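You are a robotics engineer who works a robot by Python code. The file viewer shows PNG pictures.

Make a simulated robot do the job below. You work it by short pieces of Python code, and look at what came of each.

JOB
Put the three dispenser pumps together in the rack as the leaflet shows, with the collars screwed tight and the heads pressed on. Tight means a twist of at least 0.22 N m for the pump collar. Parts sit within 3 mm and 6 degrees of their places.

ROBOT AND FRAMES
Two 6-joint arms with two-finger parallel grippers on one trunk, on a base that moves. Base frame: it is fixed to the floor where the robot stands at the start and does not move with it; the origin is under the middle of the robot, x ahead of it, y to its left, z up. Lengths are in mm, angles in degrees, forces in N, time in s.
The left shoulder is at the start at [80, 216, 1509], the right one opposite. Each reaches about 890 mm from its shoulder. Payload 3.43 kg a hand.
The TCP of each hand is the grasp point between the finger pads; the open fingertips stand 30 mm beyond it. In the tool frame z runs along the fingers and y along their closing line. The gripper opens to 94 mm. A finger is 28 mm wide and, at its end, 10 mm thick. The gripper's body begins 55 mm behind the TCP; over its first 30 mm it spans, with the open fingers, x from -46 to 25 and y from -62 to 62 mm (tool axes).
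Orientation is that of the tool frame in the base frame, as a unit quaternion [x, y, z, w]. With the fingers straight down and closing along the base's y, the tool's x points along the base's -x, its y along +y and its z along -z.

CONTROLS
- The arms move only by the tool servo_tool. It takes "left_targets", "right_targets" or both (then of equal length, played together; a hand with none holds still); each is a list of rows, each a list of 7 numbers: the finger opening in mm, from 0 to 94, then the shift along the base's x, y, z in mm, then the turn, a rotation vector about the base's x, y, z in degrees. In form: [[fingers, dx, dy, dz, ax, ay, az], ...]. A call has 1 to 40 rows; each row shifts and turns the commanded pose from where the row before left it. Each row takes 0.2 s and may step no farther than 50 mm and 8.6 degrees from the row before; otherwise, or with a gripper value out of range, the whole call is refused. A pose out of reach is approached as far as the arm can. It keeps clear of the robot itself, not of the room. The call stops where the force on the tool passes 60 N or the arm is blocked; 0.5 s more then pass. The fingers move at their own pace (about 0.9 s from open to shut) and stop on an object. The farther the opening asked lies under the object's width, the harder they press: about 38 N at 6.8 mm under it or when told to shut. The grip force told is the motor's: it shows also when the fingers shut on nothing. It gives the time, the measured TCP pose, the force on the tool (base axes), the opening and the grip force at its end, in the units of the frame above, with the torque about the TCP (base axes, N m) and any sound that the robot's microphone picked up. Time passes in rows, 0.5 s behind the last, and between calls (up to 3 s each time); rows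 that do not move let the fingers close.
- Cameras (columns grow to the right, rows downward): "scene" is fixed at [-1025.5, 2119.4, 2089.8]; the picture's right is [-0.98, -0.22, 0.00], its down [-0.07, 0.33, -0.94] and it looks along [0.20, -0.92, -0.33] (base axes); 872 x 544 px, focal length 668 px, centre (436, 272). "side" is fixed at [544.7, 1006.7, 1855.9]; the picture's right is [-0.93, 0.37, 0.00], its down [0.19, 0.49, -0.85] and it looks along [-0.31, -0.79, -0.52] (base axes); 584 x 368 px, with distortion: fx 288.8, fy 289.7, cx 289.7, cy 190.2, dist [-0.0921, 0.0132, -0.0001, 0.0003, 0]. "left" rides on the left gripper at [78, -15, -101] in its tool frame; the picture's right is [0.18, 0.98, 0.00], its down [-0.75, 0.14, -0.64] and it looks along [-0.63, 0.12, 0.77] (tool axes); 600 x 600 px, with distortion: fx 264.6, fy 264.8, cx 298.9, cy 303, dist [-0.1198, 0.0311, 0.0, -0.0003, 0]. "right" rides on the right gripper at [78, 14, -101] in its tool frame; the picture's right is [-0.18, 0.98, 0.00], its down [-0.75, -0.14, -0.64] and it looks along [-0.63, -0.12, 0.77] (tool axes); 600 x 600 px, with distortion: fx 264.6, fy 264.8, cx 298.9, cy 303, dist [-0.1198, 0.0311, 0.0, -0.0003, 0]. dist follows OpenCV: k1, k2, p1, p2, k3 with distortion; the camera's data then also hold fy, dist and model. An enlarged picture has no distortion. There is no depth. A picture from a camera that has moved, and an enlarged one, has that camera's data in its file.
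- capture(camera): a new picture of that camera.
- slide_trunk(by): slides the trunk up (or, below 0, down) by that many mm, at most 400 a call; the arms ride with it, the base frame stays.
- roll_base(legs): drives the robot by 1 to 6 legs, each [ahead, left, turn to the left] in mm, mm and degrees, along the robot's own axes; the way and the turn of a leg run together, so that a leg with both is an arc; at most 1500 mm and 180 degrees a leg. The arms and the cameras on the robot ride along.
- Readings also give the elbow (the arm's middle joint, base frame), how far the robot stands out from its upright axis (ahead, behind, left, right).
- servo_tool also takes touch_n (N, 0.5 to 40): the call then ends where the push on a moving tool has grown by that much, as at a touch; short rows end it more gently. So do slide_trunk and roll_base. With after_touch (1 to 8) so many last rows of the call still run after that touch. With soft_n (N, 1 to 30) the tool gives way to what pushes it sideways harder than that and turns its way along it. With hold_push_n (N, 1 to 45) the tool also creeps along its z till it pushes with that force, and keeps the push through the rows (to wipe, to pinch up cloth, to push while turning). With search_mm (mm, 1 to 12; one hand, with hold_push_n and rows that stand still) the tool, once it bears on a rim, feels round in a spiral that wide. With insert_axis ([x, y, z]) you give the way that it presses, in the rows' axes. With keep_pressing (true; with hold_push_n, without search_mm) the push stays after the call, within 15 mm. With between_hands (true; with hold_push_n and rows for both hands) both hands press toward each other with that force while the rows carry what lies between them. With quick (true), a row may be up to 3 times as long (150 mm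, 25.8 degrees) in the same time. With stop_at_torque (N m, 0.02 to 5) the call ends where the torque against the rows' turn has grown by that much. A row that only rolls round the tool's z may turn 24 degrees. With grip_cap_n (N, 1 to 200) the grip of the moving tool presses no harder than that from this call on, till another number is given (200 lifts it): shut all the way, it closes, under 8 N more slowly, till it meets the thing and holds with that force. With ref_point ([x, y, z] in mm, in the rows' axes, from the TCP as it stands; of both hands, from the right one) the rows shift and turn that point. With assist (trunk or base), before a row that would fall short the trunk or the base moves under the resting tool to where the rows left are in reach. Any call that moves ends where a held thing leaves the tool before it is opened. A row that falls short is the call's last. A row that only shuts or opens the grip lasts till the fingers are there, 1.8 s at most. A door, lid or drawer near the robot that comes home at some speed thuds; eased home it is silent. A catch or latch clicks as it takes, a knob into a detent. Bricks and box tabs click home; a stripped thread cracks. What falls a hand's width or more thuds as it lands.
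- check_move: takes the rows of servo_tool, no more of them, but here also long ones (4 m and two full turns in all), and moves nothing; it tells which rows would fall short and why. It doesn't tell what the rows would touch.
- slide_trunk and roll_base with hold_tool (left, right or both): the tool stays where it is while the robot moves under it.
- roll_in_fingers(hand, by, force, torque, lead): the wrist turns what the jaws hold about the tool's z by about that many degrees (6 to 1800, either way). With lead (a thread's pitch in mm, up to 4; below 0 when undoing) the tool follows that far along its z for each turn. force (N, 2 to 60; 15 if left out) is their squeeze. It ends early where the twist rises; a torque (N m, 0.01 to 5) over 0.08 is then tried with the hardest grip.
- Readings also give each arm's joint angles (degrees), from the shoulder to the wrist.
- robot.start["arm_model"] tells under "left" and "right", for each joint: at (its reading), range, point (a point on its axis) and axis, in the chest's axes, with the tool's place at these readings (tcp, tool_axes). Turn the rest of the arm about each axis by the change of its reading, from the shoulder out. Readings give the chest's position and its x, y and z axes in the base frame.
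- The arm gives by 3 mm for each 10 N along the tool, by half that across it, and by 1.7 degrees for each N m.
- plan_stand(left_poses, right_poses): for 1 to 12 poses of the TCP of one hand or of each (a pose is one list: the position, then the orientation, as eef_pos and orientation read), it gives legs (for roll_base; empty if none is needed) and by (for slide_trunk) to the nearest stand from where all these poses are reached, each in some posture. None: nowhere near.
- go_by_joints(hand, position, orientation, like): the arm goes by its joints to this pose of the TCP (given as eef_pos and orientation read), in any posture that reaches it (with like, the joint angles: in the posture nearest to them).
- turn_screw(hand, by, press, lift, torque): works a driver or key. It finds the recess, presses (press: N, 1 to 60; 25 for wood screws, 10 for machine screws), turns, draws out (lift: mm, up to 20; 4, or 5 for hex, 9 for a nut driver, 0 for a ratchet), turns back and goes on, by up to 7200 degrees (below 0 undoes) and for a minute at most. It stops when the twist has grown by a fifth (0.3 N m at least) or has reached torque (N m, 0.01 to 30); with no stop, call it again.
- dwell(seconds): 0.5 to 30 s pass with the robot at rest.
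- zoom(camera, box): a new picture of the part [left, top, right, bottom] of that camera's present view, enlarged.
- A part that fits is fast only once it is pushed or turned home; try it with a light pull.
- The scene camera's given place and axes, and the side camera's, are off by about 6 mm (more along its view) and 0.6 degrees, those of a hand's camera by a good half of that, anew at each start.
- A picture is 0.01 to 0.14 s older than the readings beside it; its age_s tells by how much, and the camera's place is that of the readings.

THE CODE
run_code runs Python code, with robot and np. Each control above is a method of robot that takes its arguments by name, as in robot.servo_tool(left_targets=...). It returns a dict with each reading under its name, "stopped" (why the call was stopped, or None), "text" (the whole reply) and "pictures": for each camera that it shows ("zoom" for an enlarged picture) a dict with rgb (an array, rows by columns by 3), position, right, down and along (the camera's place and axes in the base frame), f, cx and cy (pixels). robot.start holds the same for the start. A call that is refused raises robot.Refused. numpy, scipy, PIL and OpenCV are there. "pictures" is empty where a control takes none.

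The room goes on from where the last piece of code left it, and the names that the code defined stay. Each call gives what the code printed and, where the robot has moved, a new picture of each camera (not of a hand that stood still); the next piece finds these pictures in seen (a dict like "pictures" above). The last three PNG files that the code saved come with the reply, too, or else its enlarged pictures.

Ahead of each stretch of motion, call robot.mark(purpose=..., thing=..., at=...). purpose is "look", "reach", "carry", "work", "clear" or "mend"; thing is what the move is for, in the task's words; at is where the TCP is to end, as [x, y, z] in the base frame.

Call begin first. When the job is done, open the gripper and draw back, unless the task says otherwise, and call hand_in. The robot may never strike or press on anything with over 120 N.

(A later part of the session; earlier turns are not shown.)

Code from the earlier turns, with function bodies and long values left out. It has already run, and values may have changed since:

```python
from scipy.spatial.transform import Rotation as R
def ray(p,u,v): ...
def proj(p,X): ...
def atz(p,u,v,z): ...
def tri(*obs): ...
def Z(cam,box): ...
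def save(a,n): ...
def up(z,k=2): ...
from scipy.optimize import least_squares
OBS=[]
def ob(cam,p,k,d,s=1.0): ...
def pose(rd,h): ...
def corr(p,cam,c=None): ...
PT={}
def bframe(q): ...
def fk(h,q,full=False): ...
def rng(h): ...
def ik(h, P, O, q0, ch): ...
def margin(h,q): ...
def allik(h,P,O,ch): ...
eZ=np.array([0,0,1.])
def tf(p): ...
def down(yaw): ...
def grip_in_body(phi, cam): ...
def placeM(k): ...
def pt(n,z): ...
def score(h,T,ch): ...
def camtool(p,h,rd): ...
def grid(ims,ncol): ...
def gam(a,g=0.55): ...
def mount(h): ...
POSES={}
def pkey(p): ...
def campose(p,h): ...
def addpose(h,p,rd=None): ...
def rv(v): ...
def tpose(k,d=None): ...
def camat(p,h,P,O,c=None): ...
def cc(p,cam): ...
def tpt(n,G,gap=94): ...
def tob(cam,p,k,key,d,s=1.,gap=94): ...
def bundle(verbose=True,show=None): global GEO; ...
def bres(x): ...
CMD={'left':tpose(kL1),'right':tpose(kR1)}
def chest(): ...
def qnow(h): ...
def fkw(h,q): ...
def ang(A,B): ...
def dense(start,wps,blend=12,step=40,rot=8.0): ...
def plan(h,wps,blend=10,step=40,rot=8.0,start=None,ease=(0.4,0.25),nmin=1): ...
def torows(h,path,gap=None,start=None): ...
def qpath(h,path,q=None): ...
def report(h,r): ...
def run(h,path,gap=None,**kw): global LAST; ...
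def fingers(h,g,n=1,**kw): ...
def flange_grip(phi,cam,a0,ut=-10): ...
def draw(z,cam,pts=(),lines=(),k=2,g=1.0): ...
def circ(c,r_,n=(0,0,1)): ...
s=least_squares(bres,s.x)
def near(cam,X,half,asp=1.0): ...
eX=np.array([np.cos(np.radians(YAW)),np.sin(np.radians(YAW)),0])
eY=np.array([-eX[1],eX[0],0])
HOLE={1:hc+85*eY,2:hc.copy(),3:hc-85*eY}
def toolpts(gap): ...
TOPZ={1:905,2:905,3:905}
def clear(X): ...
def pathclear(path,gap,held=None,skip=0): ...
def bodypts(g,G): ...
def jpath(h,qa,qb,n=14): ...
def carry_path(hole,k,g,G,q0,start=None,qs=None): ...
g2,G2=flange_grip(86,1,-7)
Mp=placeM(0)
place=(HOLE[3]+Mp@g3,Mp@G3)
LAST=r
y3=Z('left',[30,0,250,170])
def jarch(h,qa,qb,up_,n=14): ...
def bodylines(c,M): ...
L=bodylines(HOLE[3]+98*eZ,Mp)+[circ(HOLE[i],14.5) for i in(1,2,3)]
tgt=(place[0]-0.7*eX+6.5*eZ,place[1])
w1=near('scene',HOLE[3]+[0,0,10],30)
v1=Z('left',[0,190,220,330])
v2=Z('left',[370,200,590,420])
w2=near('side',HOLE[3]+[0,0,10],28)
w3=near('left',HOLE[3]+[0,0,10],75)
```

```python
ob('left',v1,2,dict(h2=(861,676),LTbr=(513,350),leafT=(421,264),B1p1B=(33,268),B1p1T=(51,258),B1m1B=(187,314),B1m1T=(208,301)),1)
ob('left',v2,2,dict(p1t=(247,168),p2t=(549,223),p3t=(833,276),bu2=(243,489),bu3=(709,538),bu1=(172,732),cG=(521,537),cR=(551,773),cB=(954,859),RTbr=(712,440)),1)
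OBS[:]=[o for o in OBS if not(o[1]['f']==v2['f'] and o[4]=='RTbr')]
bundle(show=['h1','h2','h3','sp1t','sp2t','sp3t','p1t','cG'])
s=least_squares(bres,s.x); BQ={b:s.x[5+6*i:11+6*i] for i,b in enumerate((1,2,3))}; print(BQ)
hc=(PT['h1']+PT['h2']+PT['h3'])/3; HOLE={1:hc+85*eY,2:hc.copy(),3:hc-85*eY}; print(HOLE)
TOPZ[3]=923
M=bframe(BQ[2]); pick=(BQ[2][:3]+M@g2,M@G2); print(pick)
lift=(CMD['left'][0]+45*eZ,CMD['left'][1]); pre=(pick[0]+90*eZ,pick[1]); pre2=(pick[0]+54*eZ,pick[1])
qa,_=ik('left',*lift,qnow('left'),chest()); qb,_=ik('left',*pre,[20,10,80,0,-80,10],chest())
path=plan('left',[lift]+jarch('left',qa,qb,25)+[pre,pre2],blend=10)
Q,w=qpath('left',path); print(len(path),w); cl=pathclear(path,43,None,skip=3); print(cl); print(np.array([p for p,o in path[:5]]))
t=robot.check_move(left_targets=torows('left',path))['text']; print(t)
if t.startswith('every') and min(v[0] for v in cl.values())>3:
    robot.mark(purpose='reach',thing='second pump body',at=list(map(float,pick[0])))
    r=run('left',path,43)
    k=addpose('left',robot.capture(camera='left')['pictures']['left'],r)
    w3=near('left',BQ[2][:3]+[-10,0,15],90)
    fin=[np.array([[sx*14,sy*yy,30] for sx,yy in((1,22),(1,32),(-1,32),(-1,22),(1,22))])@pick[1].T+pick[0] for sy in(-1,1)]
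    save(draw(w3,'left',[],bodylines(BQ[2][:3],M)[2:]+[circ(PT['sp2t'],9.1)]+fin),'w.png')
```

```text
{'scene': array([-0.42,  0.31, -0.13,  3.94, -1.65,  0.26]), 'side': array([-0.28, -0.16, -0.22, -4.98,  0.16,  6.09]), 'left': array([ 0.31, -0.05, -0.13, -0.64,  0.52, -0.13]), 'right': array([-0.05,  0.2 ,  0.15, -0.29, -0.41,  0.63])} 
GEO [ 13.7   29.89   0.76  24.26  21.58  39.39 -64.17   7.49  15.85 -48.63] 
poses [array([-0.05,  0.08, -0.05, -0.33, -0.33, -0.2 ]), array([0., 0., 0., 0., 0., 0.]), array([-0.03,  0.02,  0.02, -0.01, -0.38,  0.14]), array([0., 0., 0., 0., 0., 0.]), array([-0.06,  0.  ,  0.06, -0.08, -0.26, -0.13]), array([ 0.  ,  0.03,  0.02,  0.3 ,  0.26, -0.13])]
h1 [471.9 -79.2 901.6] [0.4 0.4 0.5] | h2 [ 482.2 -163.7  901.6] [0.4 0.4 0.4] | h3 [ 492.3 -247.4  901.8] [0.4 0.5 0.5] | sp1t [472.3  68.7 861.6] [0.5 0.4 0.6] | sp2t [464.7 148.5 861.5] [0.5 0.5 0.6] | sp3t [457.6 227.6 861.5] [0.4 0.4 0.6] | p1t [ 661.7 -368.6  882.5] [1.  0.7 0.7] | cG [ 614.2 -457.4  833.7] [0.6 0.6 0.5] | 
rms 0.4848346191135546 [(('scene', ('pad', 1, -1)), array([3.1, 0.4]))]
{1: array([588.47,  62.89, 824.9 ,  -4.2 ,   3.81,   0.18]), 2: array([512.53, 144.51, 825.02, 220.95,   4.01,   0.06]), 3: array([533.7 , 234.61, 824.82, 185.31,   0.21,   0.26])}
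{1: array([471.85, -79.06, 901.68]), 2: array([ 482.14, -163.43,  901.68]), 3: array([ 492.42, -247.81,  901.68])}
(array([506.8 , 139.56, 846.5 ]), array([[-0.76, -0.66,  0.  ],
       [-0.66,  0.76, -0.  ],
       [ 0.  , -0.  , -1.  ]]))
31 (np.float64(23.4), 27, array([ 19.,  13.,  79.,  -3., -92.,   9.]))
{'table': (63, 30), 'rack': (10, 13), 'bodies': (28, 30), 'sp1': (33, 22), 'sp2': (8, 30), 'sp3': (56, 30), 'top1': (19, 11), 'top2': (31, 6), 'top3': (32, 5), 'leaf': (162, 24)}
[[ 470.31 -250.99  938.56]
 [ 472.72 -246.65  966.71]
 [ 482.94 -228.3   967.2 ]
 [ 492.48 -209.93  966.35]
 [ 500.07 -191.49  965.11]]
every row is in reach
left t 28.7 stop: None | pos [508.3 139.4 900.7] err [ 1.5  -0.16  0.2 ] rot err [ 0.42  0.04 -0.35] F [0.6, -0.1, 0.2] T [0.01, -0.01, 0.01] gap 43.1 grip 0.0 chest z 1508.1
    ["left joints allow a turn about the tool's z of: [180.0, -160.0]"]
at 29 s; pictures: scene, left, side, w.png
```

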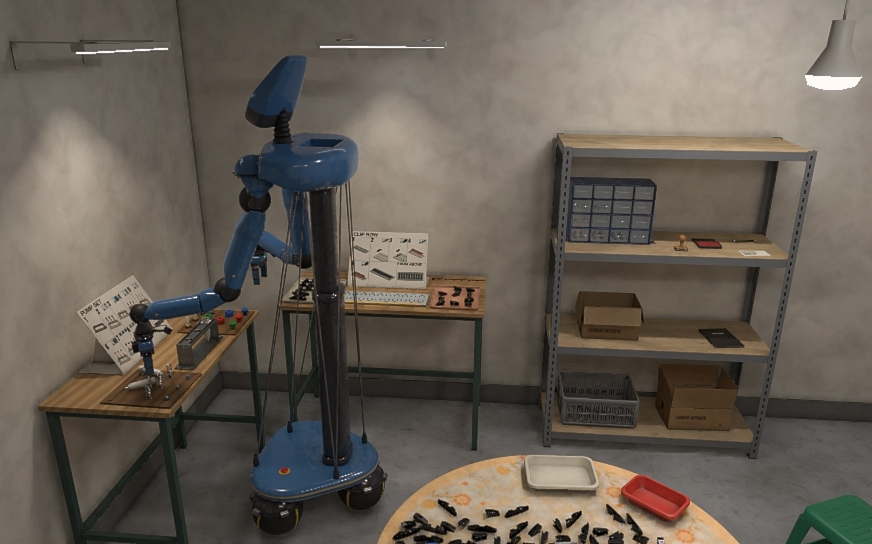

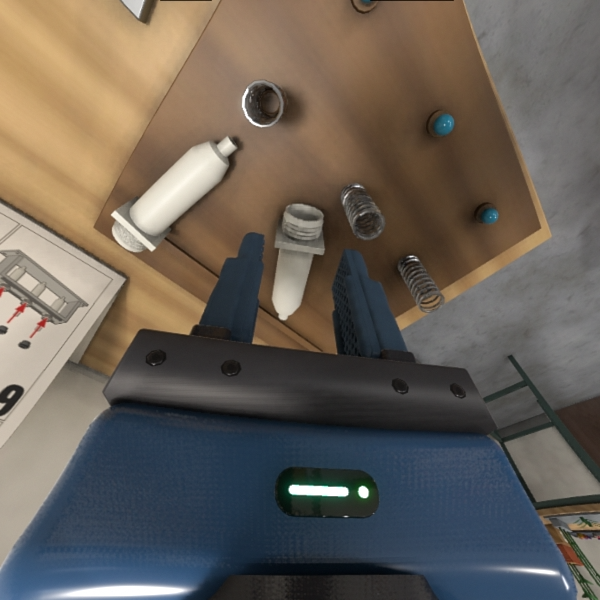

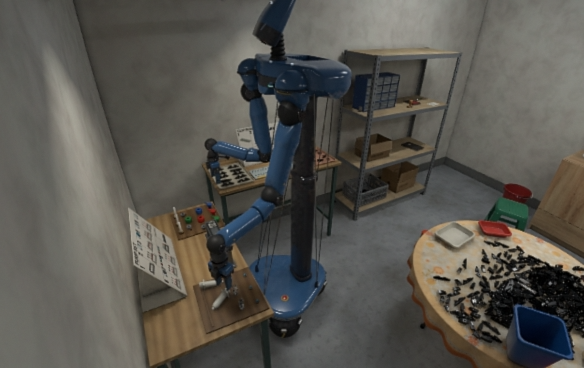

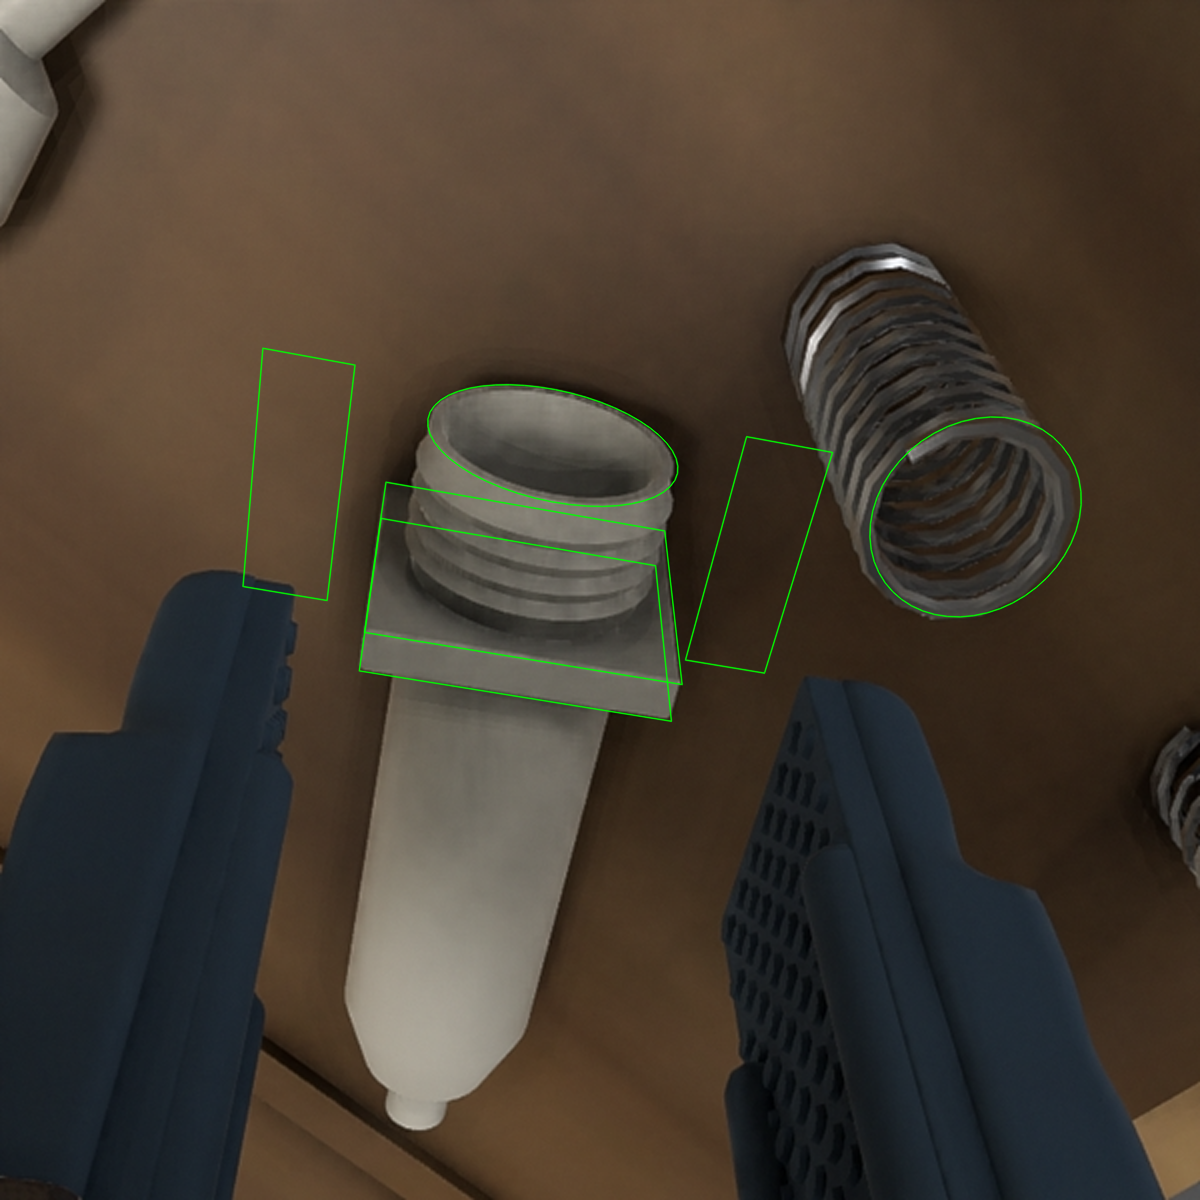

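```python
u1=Z('left',[410,95,520,240]); u2=Z('left',[210,0,390,160]); u3=Z('left',[385,235,465,325])
print(POSES[k][1]-CMD['left'][0],np.degrees(R.from_matrix(POSES[k][2]@CMD['left'][1].T).as_rotvec()))
CMD['left']=(CMD['left'][0]+np.array([1.0,-0.1,0.3]),rv([0.15,0.15,-0.35])@CMD['left'][1])
r=run('left',plan('left',[(pick[0]+45*eZ,pick[1]),pick],blend=2,step=18),43)
if not r['stopped']: r=fingers('left',28)
w3=near('left',BQ[2][:3]+[-10,0,15],90)
save(grid([draw(u1,'left',[PT['ball2'],PT['ball3']],k=1),draw(u2,'left',[PT['ball1']],[circ(PT['sp1t'],9.1)],k=1),draw(u3,'left',[],[circ(PT['sp3t'],9.1)],k=1),w3['rgb']],2),'w.png')
```

```text
[ 0.94 -0.63 -0.26] [ 0.34  0.06 -0.34]
left t 30.2 stop: None | pos [507.3 139.2 847. ] err [ 0.5  -0.36  0.5 ] rot err [ 0.42  0.04 -0.35] F [0.2, 1.4, 0.4] T [-0.01, 0.04, 0.0] gap 43.1 grip 0.1 chest z 1508.1
    ["left joints allow a turn about the tool's z of: [180.0, -160.0]"]
left t 31.1 stop: None | pos [506.8 139.1 846.8] err [ 0.   -0.46  0.3 ] rot err [ 0.09 -0.08  0.01] F [-0.4, 0.6, 1.3] T [0.02, 0.02, -0.03] gap 33.0 grip 29.9 chest z 1508.1
    ["left joints allow a turn about the tool's z of: [180.0, -160.0]"]
at 31 s; pictures: scene, left, side, w.png
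```

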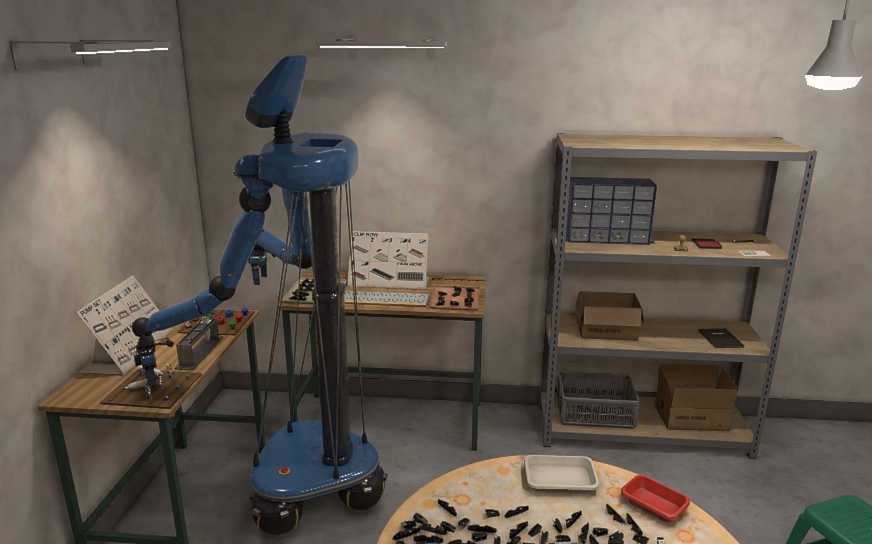

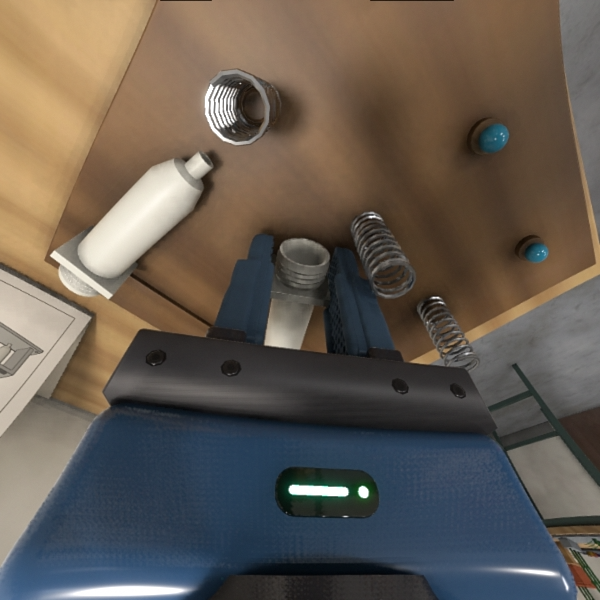

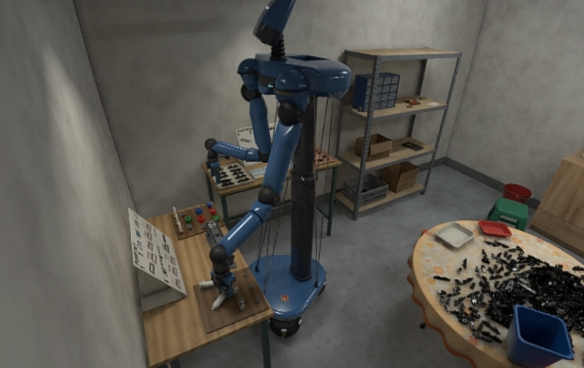

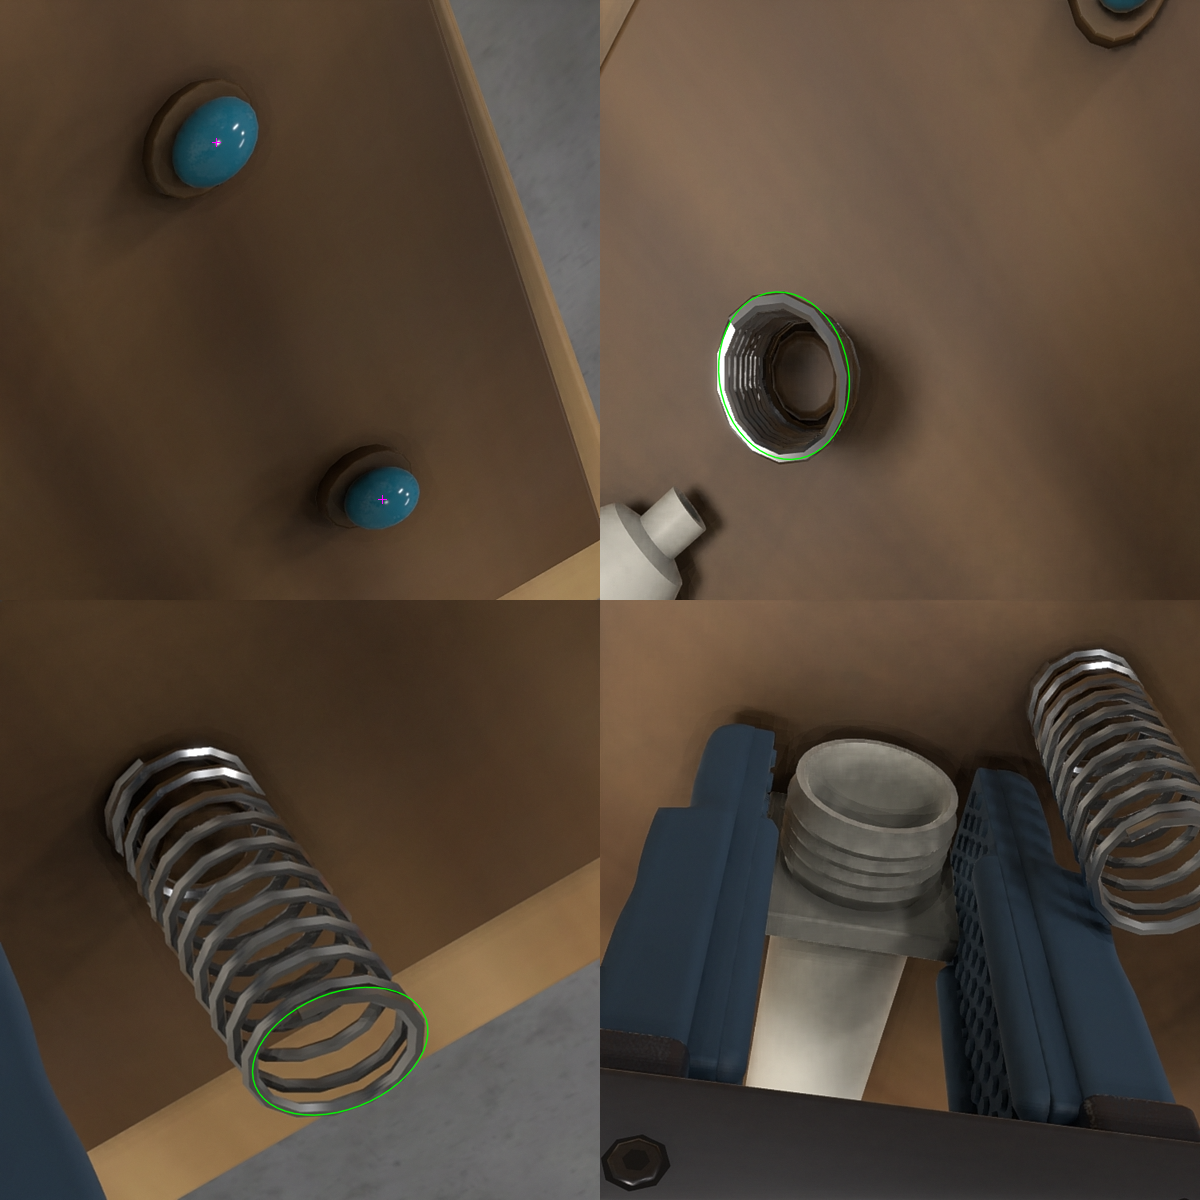

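```python
def carry_body(hole,g,G,q0,arch=30,liftv=(0,0,90)):
    Mp=placeM(0); place=(HOLE[hole]+Mp@g,Mp@G)
    lift=(CMD['left'][0]+np.array(liftv),CMD['left'][1]); pre=(place[0]+128*eZ,place[1]); pre2=(place[0]+98*eZ,place[1])
    qa,_=ik('left',*lift,qnow('left'),chest()); qb,_=ik('left',*pre,q0,chest())
    path=plan('left',[lift]+jarch('left',qa,qb,arch)+[pre,pre2],blend=12)
    Q,w=qpath('left',path); print(len(path),w,qa,qb); cl=pathclear(path,34,bodypts(g,G),skip=3); print(cl); print(np.array([p for p,o in path[:5]]))
    t=robot.check_move(left_targets=torows('left',path+plan('left',[(place[0]+7*eZ,place[1])],start=path[-1])))['text']; print(t)
    return path,place,t.startswith('every') and min(v[0] for v in cl.values())>8
def look_body(hole,dz=98):
    L=bodylines(HOLE[hole]+dz*eZ,Mp)+[circ(HOLE[hole],14.8)]
    w1=near('scene',HOLE[hole]+[0,0,dz/2],32); w2=near('side',HOLE[hole]+[0,0,dz/2],26)
    save(draw(w1,'scene',[],L,g=0.8),'w1.png'); save(draw(w2,'side',[],L,g=0.8),'w2.png')
path,place,ok=carry_body(2,g2,G2,[-60,-7,90,-85,-60,-85],liftv=(3,0,90))
if ok:
    robot.mark(purpose='carry',thing='second pump body to the middle hole of the rack',at=list(map(float,place[0])))
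    r=run('left',path); look_body(2)
```

```text
31 (np.float64(23.7), 2, array([ 21.,  15.,  77.,  -1., -91.,  12.])) [ 21.53  14.82  77.18   0.06 -92.01  12.32] [-46.62 -24.6  101.07 -97.3  -46.8  -75.18]
{'table': (81, 4), 'rack': (11, 30), 'bodies': (46, 4), 'sp1': (37, 7), 'sp2': (43, 3), 'sp3': (82, 3), 'top1': (47, 23), 'top2': (11, 30), 'top3': (56, 30), 'leaf': (126, 9)}
[[507.33 139.56 862.38]
 [508.38 139.56 894.14]
 [509.45 137.94 933.11]
 [508.16 128.77 933.86]
 [506.86 120.09 932.74]]
every row is in reach
left t 37.7 stop: None | pos [ 461.4 -166.4 1008.7] err [ 0.01 -0.44 -0.04] rot err [-0.16  0.05  0.12] F [-0.6, 0.3, 0.0] T [-0.01, 0.03, -0.01] gap 33.0 grip 29.3 chest z 1508.1
    ["left joints allow a turn about the tool's z of: [100.0, -240.0]"]
at 38 s; pictures: scene, left, side, w1.png, w2.png
```

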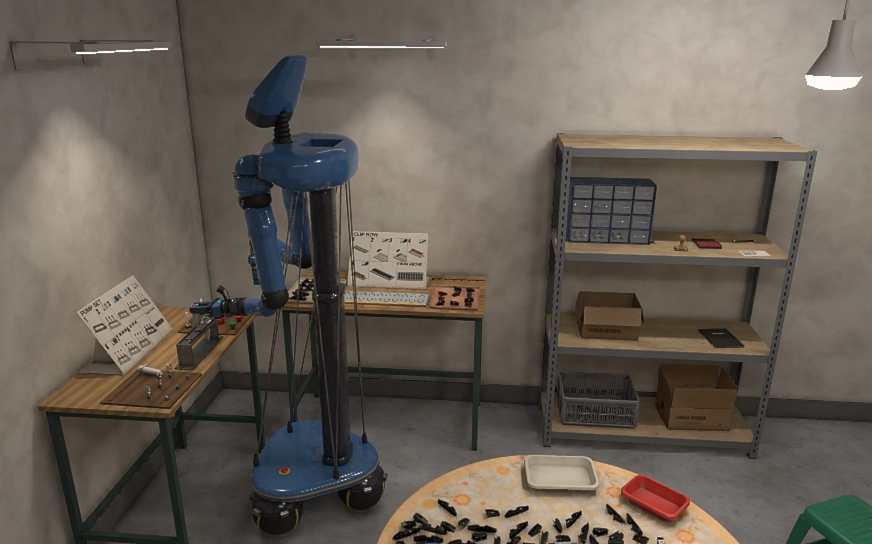

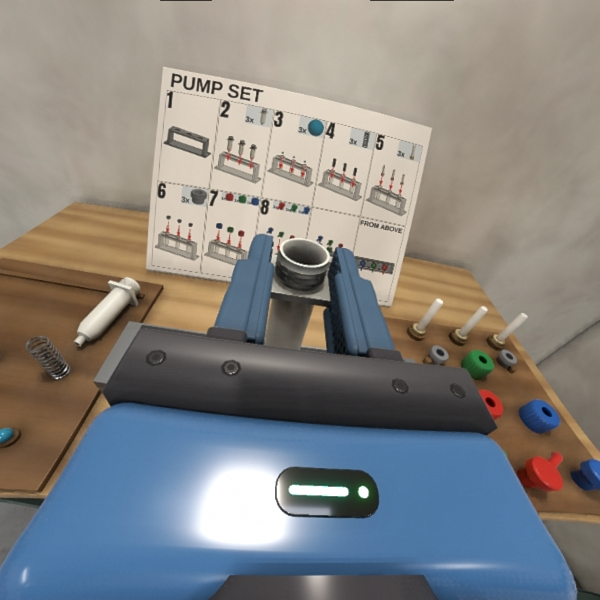

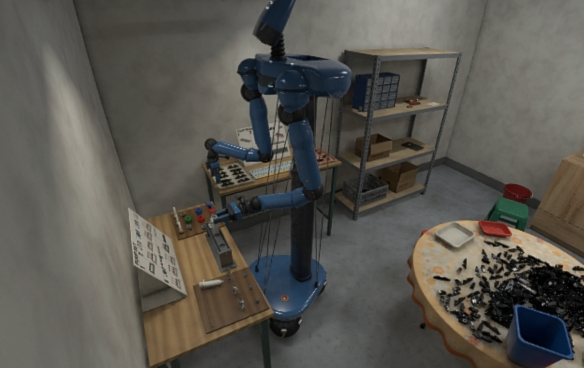

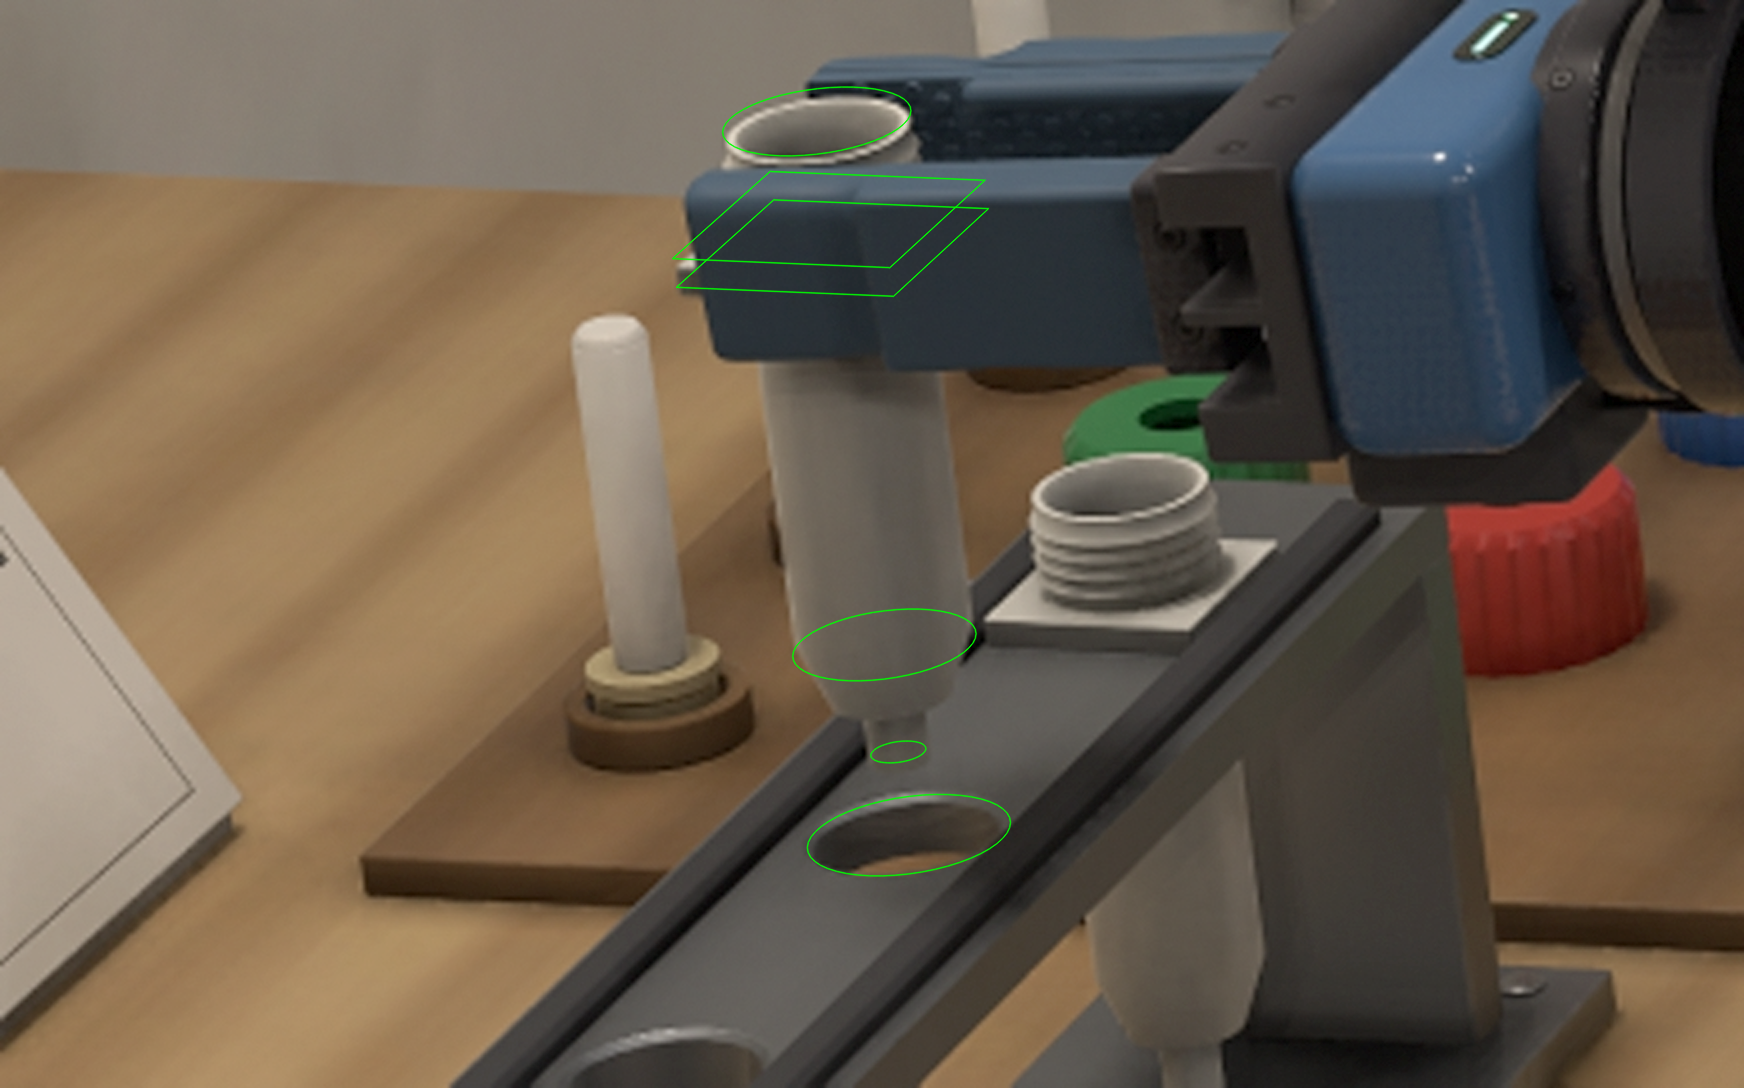

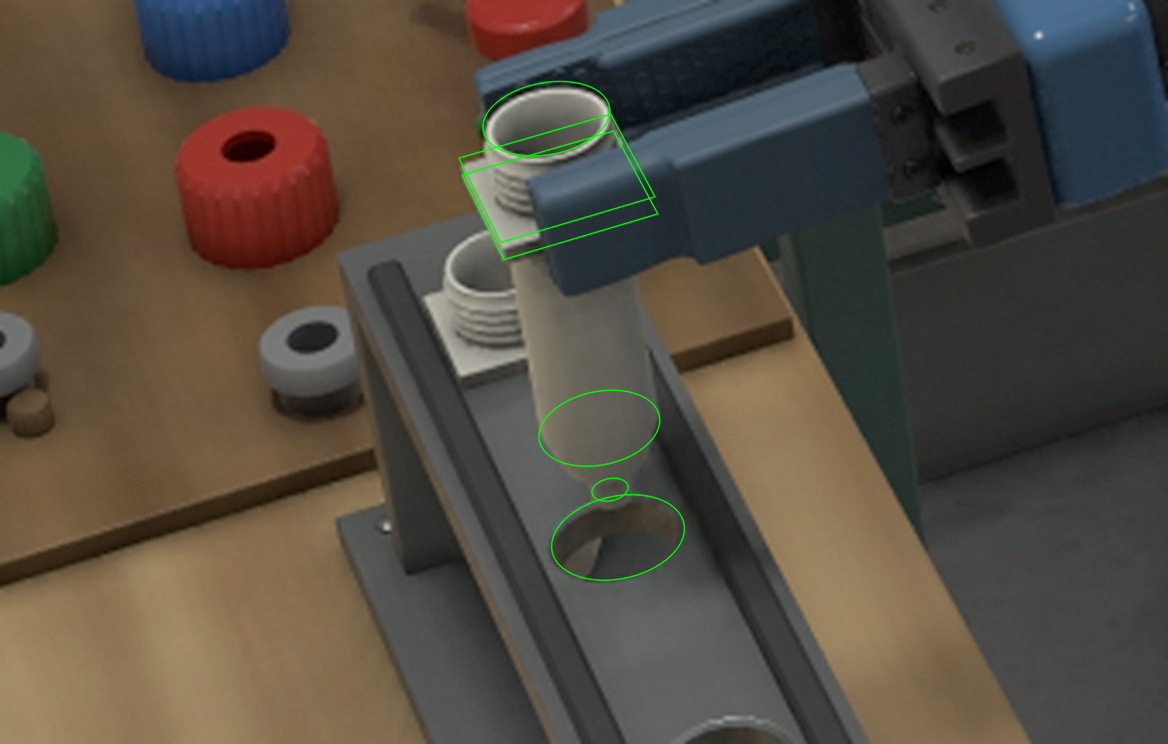

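```python
def set_body(hole,place,dz,dxy=np.zeros(3)):
    tgt=(place[0]+dxy+dz*eZ,place[1])
    r=run('left',plan('left',[(tgt[0]+78*eZ,tgt[1]),tgt],blend=3,step=8),touch_n=8)
    if not r['stopped']:
        robot.mark(purpose='clear',thing='pump body',at=list(map(float,CMD['left'][0])))
        r=fingers('left',40)
    w2=near('side',HOLE[hole]+[0,0,10],28); w3=near('left',HOLE[hole]+[0,0,10],75)
    save(grid([draw(w2,'side',[],bodylines(HOLE[hole],Mp)[2:],k=1),draw(w3,'left',[],bodylines(HOLE[hole],Mp)[2:],k=1)],2),'w.png')
set_body(2,place,11)
```

```text
left t 41.8 stop: None | pos [ 462.3 -165.9  923. ] err [0.91 0.06 1.26] rot err [ 0.15  0.23 -0.06] F [2.7, -0.6, 1.1] T [-0.05, -0.08, 0.01] gap 33.0 grip 29.8 chest z 1508.1
    ["left joints allow a turn about the tool's z of: [120.0, -220.0]"]
left t 42.5 stop: None | pos [ 459.4 -166.2  922.6] err [-1.99 -0.24  0.86] rot err [ 0.14  0.15 -0.22] F [0.4, -0.9, 0.7] T [0.03, 0.0, 0.02] gap 40.2 grip 0.1 chest z 1508.1
    ["left joints allow a turn about the tool's z of: [120.0, -220.0]"]
at 43 s; pictures: scene, left, side, w.png
```

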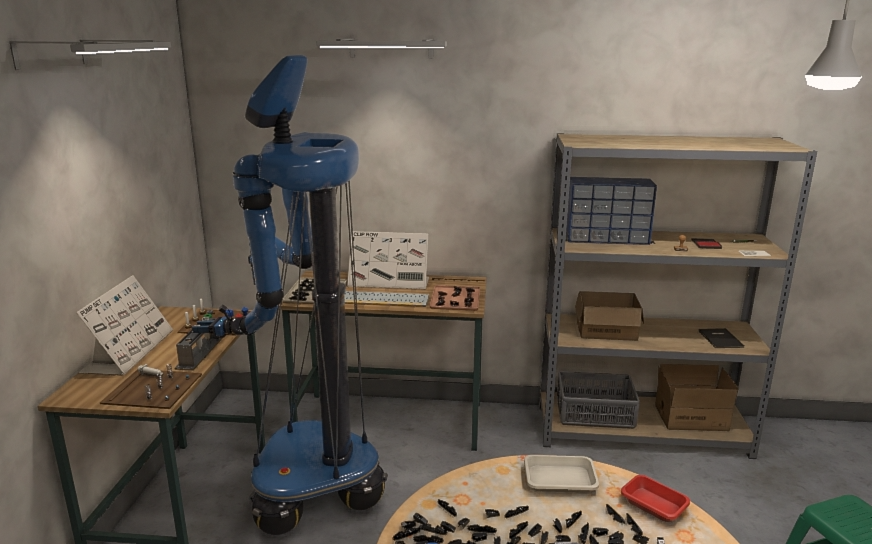

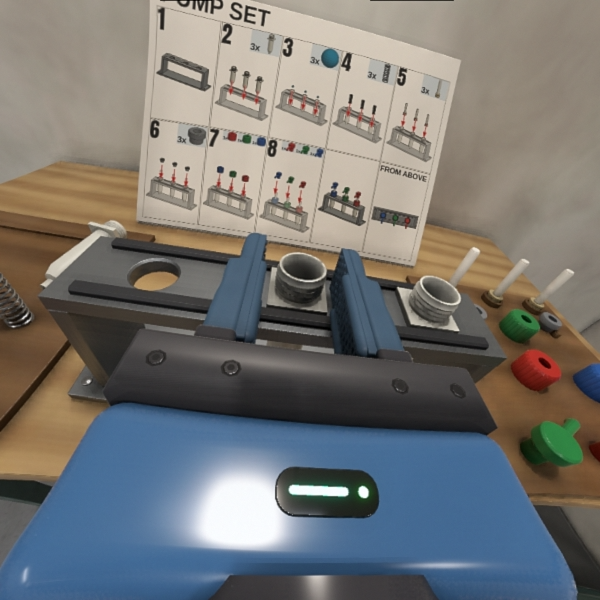

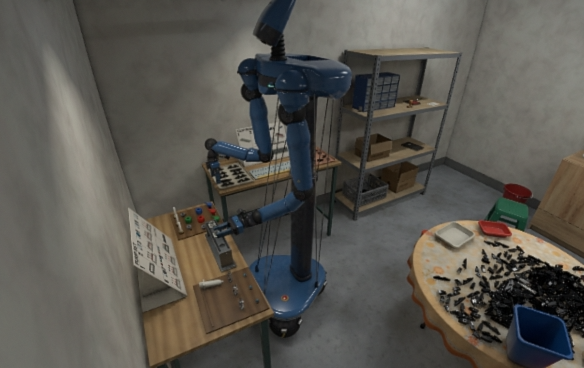

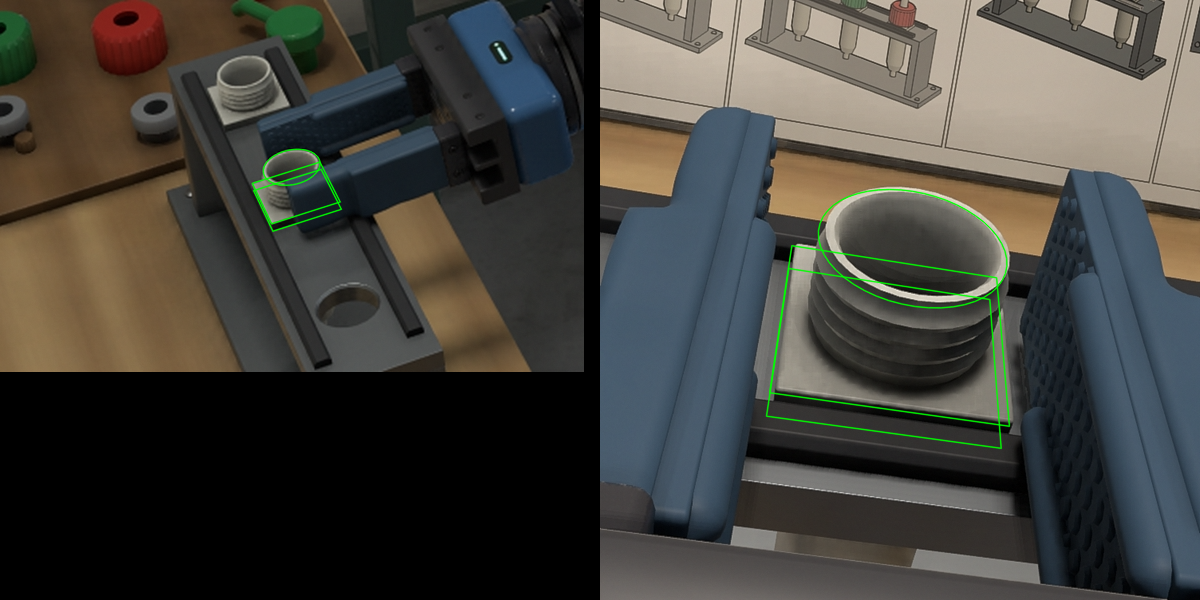

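```python
TOPZ[2]=923
g1,G1=flange_grip(86,-1,-4,-9)
M=bframe(BQ[1]); pick=(BQ[1][:3]+M@g1,M@G1); print(pick)
lift=(CMD['left'][0]+45*eZ,CMD['left'][1]); pre=(pick[0]+85*eZ,pick[1])
qa,_=ik('left',*lift,qnow('left'),chest()); qb,_=ik('left',*pre,[10,20,70,0,-80,-20],chest())
path=plan('left',[lift]+jarch('left',qa,qb,35)+[pre,(pick[0]+40*eZ,pick[1])],blend=10,ease=(0.4,0.5))
path+=plan('left',[pick],start=path[-1],step=20,ease=(1,0.3))
Q,w=qpath('left',path); print(len(path),w,Q[-1]); cl=pathclear(path,46,None,skip=3); print(cl)
t=robot.check_move(left_targets=torows('left',path))['text']; print(t)
if t.startswith('every') and min(v[0] for k_,v in cl.items() if k_!='bodies')>5:
    robot.mark(purpose='reach',thing='third pump body',at=list(map(float,pick[0])))
    r=run('left',path,46)
    if not r['stopped'] and np.linalg.norm(np.array(r['left_eef_pos'])-pick[0])<3: r=fingers('left',28)
    w3=near('left',BQ[1][:3],90)
    save(draw(w3,'left',[],bodylines(BQ[1][:3],M)),'w.png')
```

```text
(array([599.01,  62.05, 847.56]), array([[-1.  ,  0.07, -0.  ],
       [ 0.07,  1.  ,  0.  ],
       [ 0.  ,  0.  , -1.  ]]))
29 (np.float64(26.2), 28, array([  9.,  35.,  28.,  -0., -63., -20.])) [  8.58  34.57  28.18  -0.26 -62.87 -19.76]
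{'table': (10, 28), 'rack': (14, 10), 'bodies': (0, 26), 'sp1': (57, 15), 'sp2': (81, 28), 'sp3': (138, 28), 'top1': (25, 12), 'top2': (24, 5), 'top3': (55, 3), 'leaf': (51, 28)}
every row is in reach
left t 48.9 stop: None | pos [598.5  62.7 848.3] err [-0.51  0.65  0.74] rot err [ 0.04 -0.07  0.06] F [0.9, 0.0, 0.6] T [0.01, 0.03, 0.01] gap 46.3 grip 0.0 chest z 1508.1
    ["left joints allow a turn about the tool's z of: [150.0, -190.0]"]
left t 50.1 stop: None | pos [598.2  62.6 848.2] err [-0.81  0.55  0.64] rot err [ 0.04 -0.07  0.06] F [-0.5, -0.3, 0.3] T [-0.03, 0.02, -0.02] gap 32.9 grip 22.3 chest z 1508.1
    ["left joints allow a turn about the tool's z of: [150.0, -190.0]"]
at 50 s; pictures: scene, left, side, w.png
```

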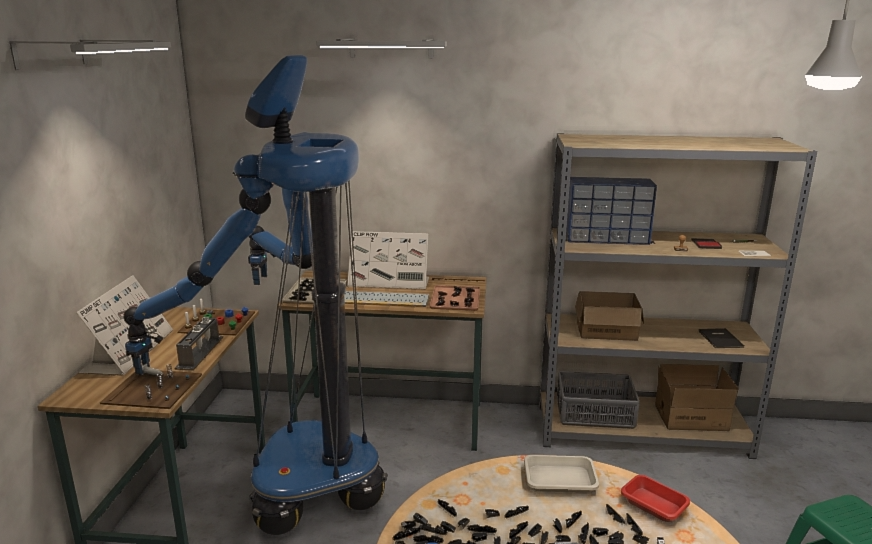

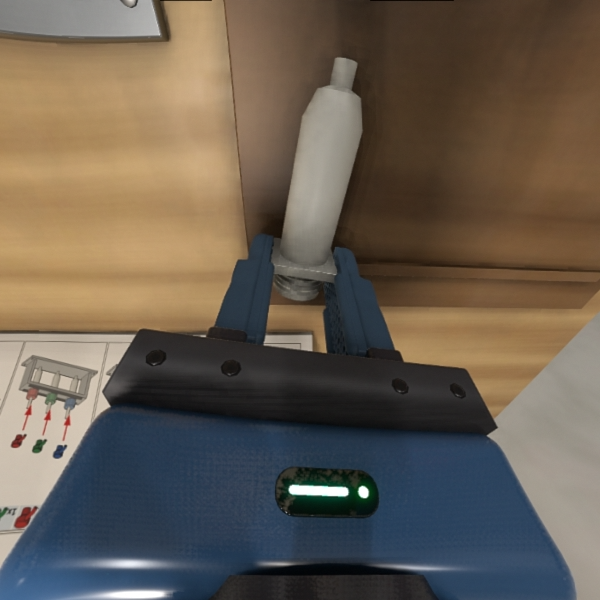

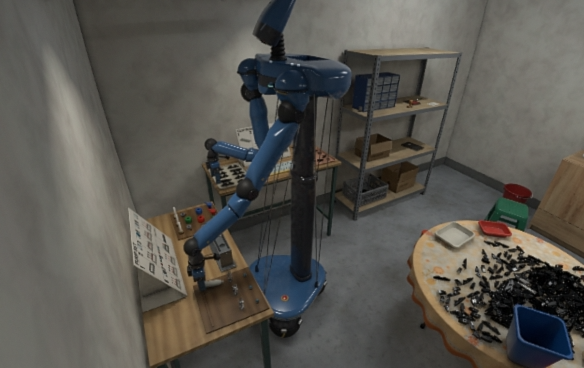

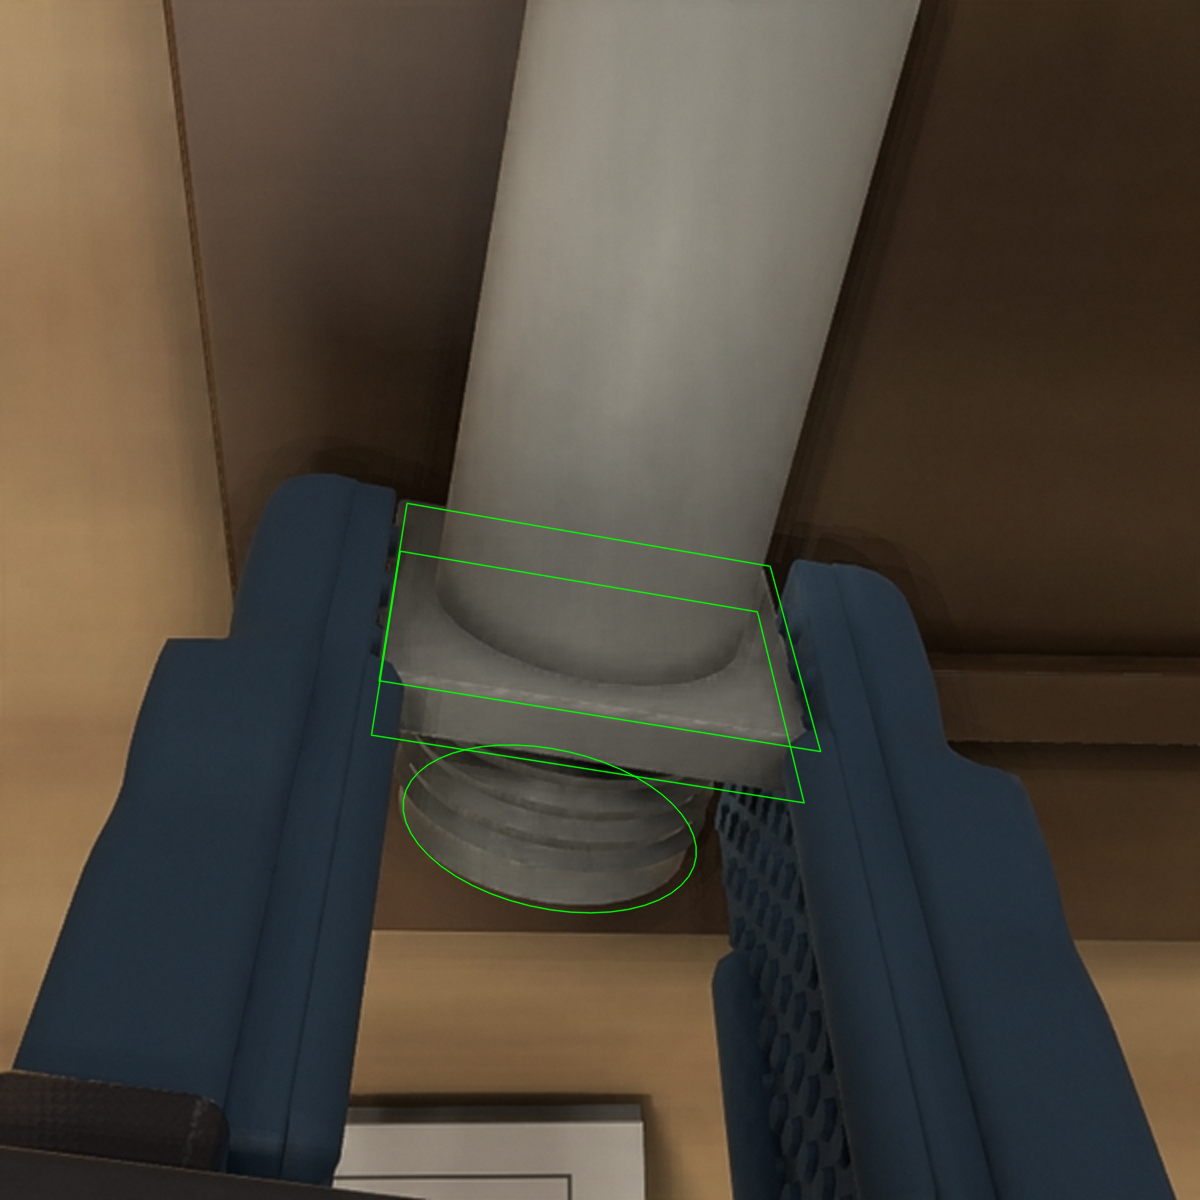

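```python
path,place,ok=carry_body(1,g1,G1,[-30,-25,100,-100,-35,110],arch=30,liftv=(-5,0,90))
full=plan('left',[(place[0]+7*eZ,place[1])],start=path[-1]); print(pathclear(full,34),qpath('left',path+full)[0][-8:])
if ok:
    robot.mark(purpose='carry',thing='third pump body to the left hole of the rack',at=list(map(float,place[0])))
    r=run('left',path); look_body(1)
```

```text
22 (np.float64(28.2), 2, array([  9.,  23.,  64.,  -1., -87., -19.])) [  8.79  23.79  64.03  -0.23 -87.94 -20.07] [ -21.01  -32.01  105.59 -118.93  -23.94  122.69]
{'table': (72, 6), 'rack': (11, 21), 'bodies': (37, 6), 'sp1': (21, 7), 'sp2': (50, 9), 'sp3': (123, 9), 'top1': (11, 21), 'top2': (56, 21), 'top3': (138, 21), 'leaf': (113, 3)}
[[598.15  62.05 863.15]
 [596.42  62.05 894.33]
 [593.    62.91 932.9 ]
 [584.38  68.79 931.58]
 [576.21  74.68 928.88]]
every row is in reach
{'table': (21, 4), 'rack': (0, 4), 'bodies': (115, 4), 'sp1': (116, 4), 'sp2': (192, 4), 'sp3': (266, 4), 'top1': (0, 4), 'top2': (35, 3), 'top3': (120, 4), 'leaf': (228, 4)} [[ -20.61  -31.23  104.77 -117.51  -24.83  121.01]
 [ -21.    -30.67  100.97 -124.91  -25.69  129.27]
 [ -21.01  -29.98   98.69 -127.57  -26.62  132.24]
 [ -21.01  -28.94   95.43 -130.9   -28.03  135.99]
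 [ -21.01  -26.63   88.55 -136.7   -31.19  142.65]
 [ -21.02  -24.13   81.57 -141.24  -34.57  148.06]
 [ -21.02  -22.24   76.55 -143.88  -37.07  151.32]
 [ -21.02  -21.22   73.89 -145.11  -38.4   152.87]]
left t 55.0 stop: None | pos [ 448.3  -81.7 1012.9] err [-1.81  0.01  1.16] rot err [ 0.1 -0.5 -0.3] F [-0.5, -0.3, -0.1] T [-0.02, 0.01, 0.0] gap 32.9 grip 22.1 chest z 1508.1
    ["left joints allow a turn about the tool's z of: [300.0, -40.0]"]
at 55 s; pictures: scene, left, side, w1.png, w2.png
```

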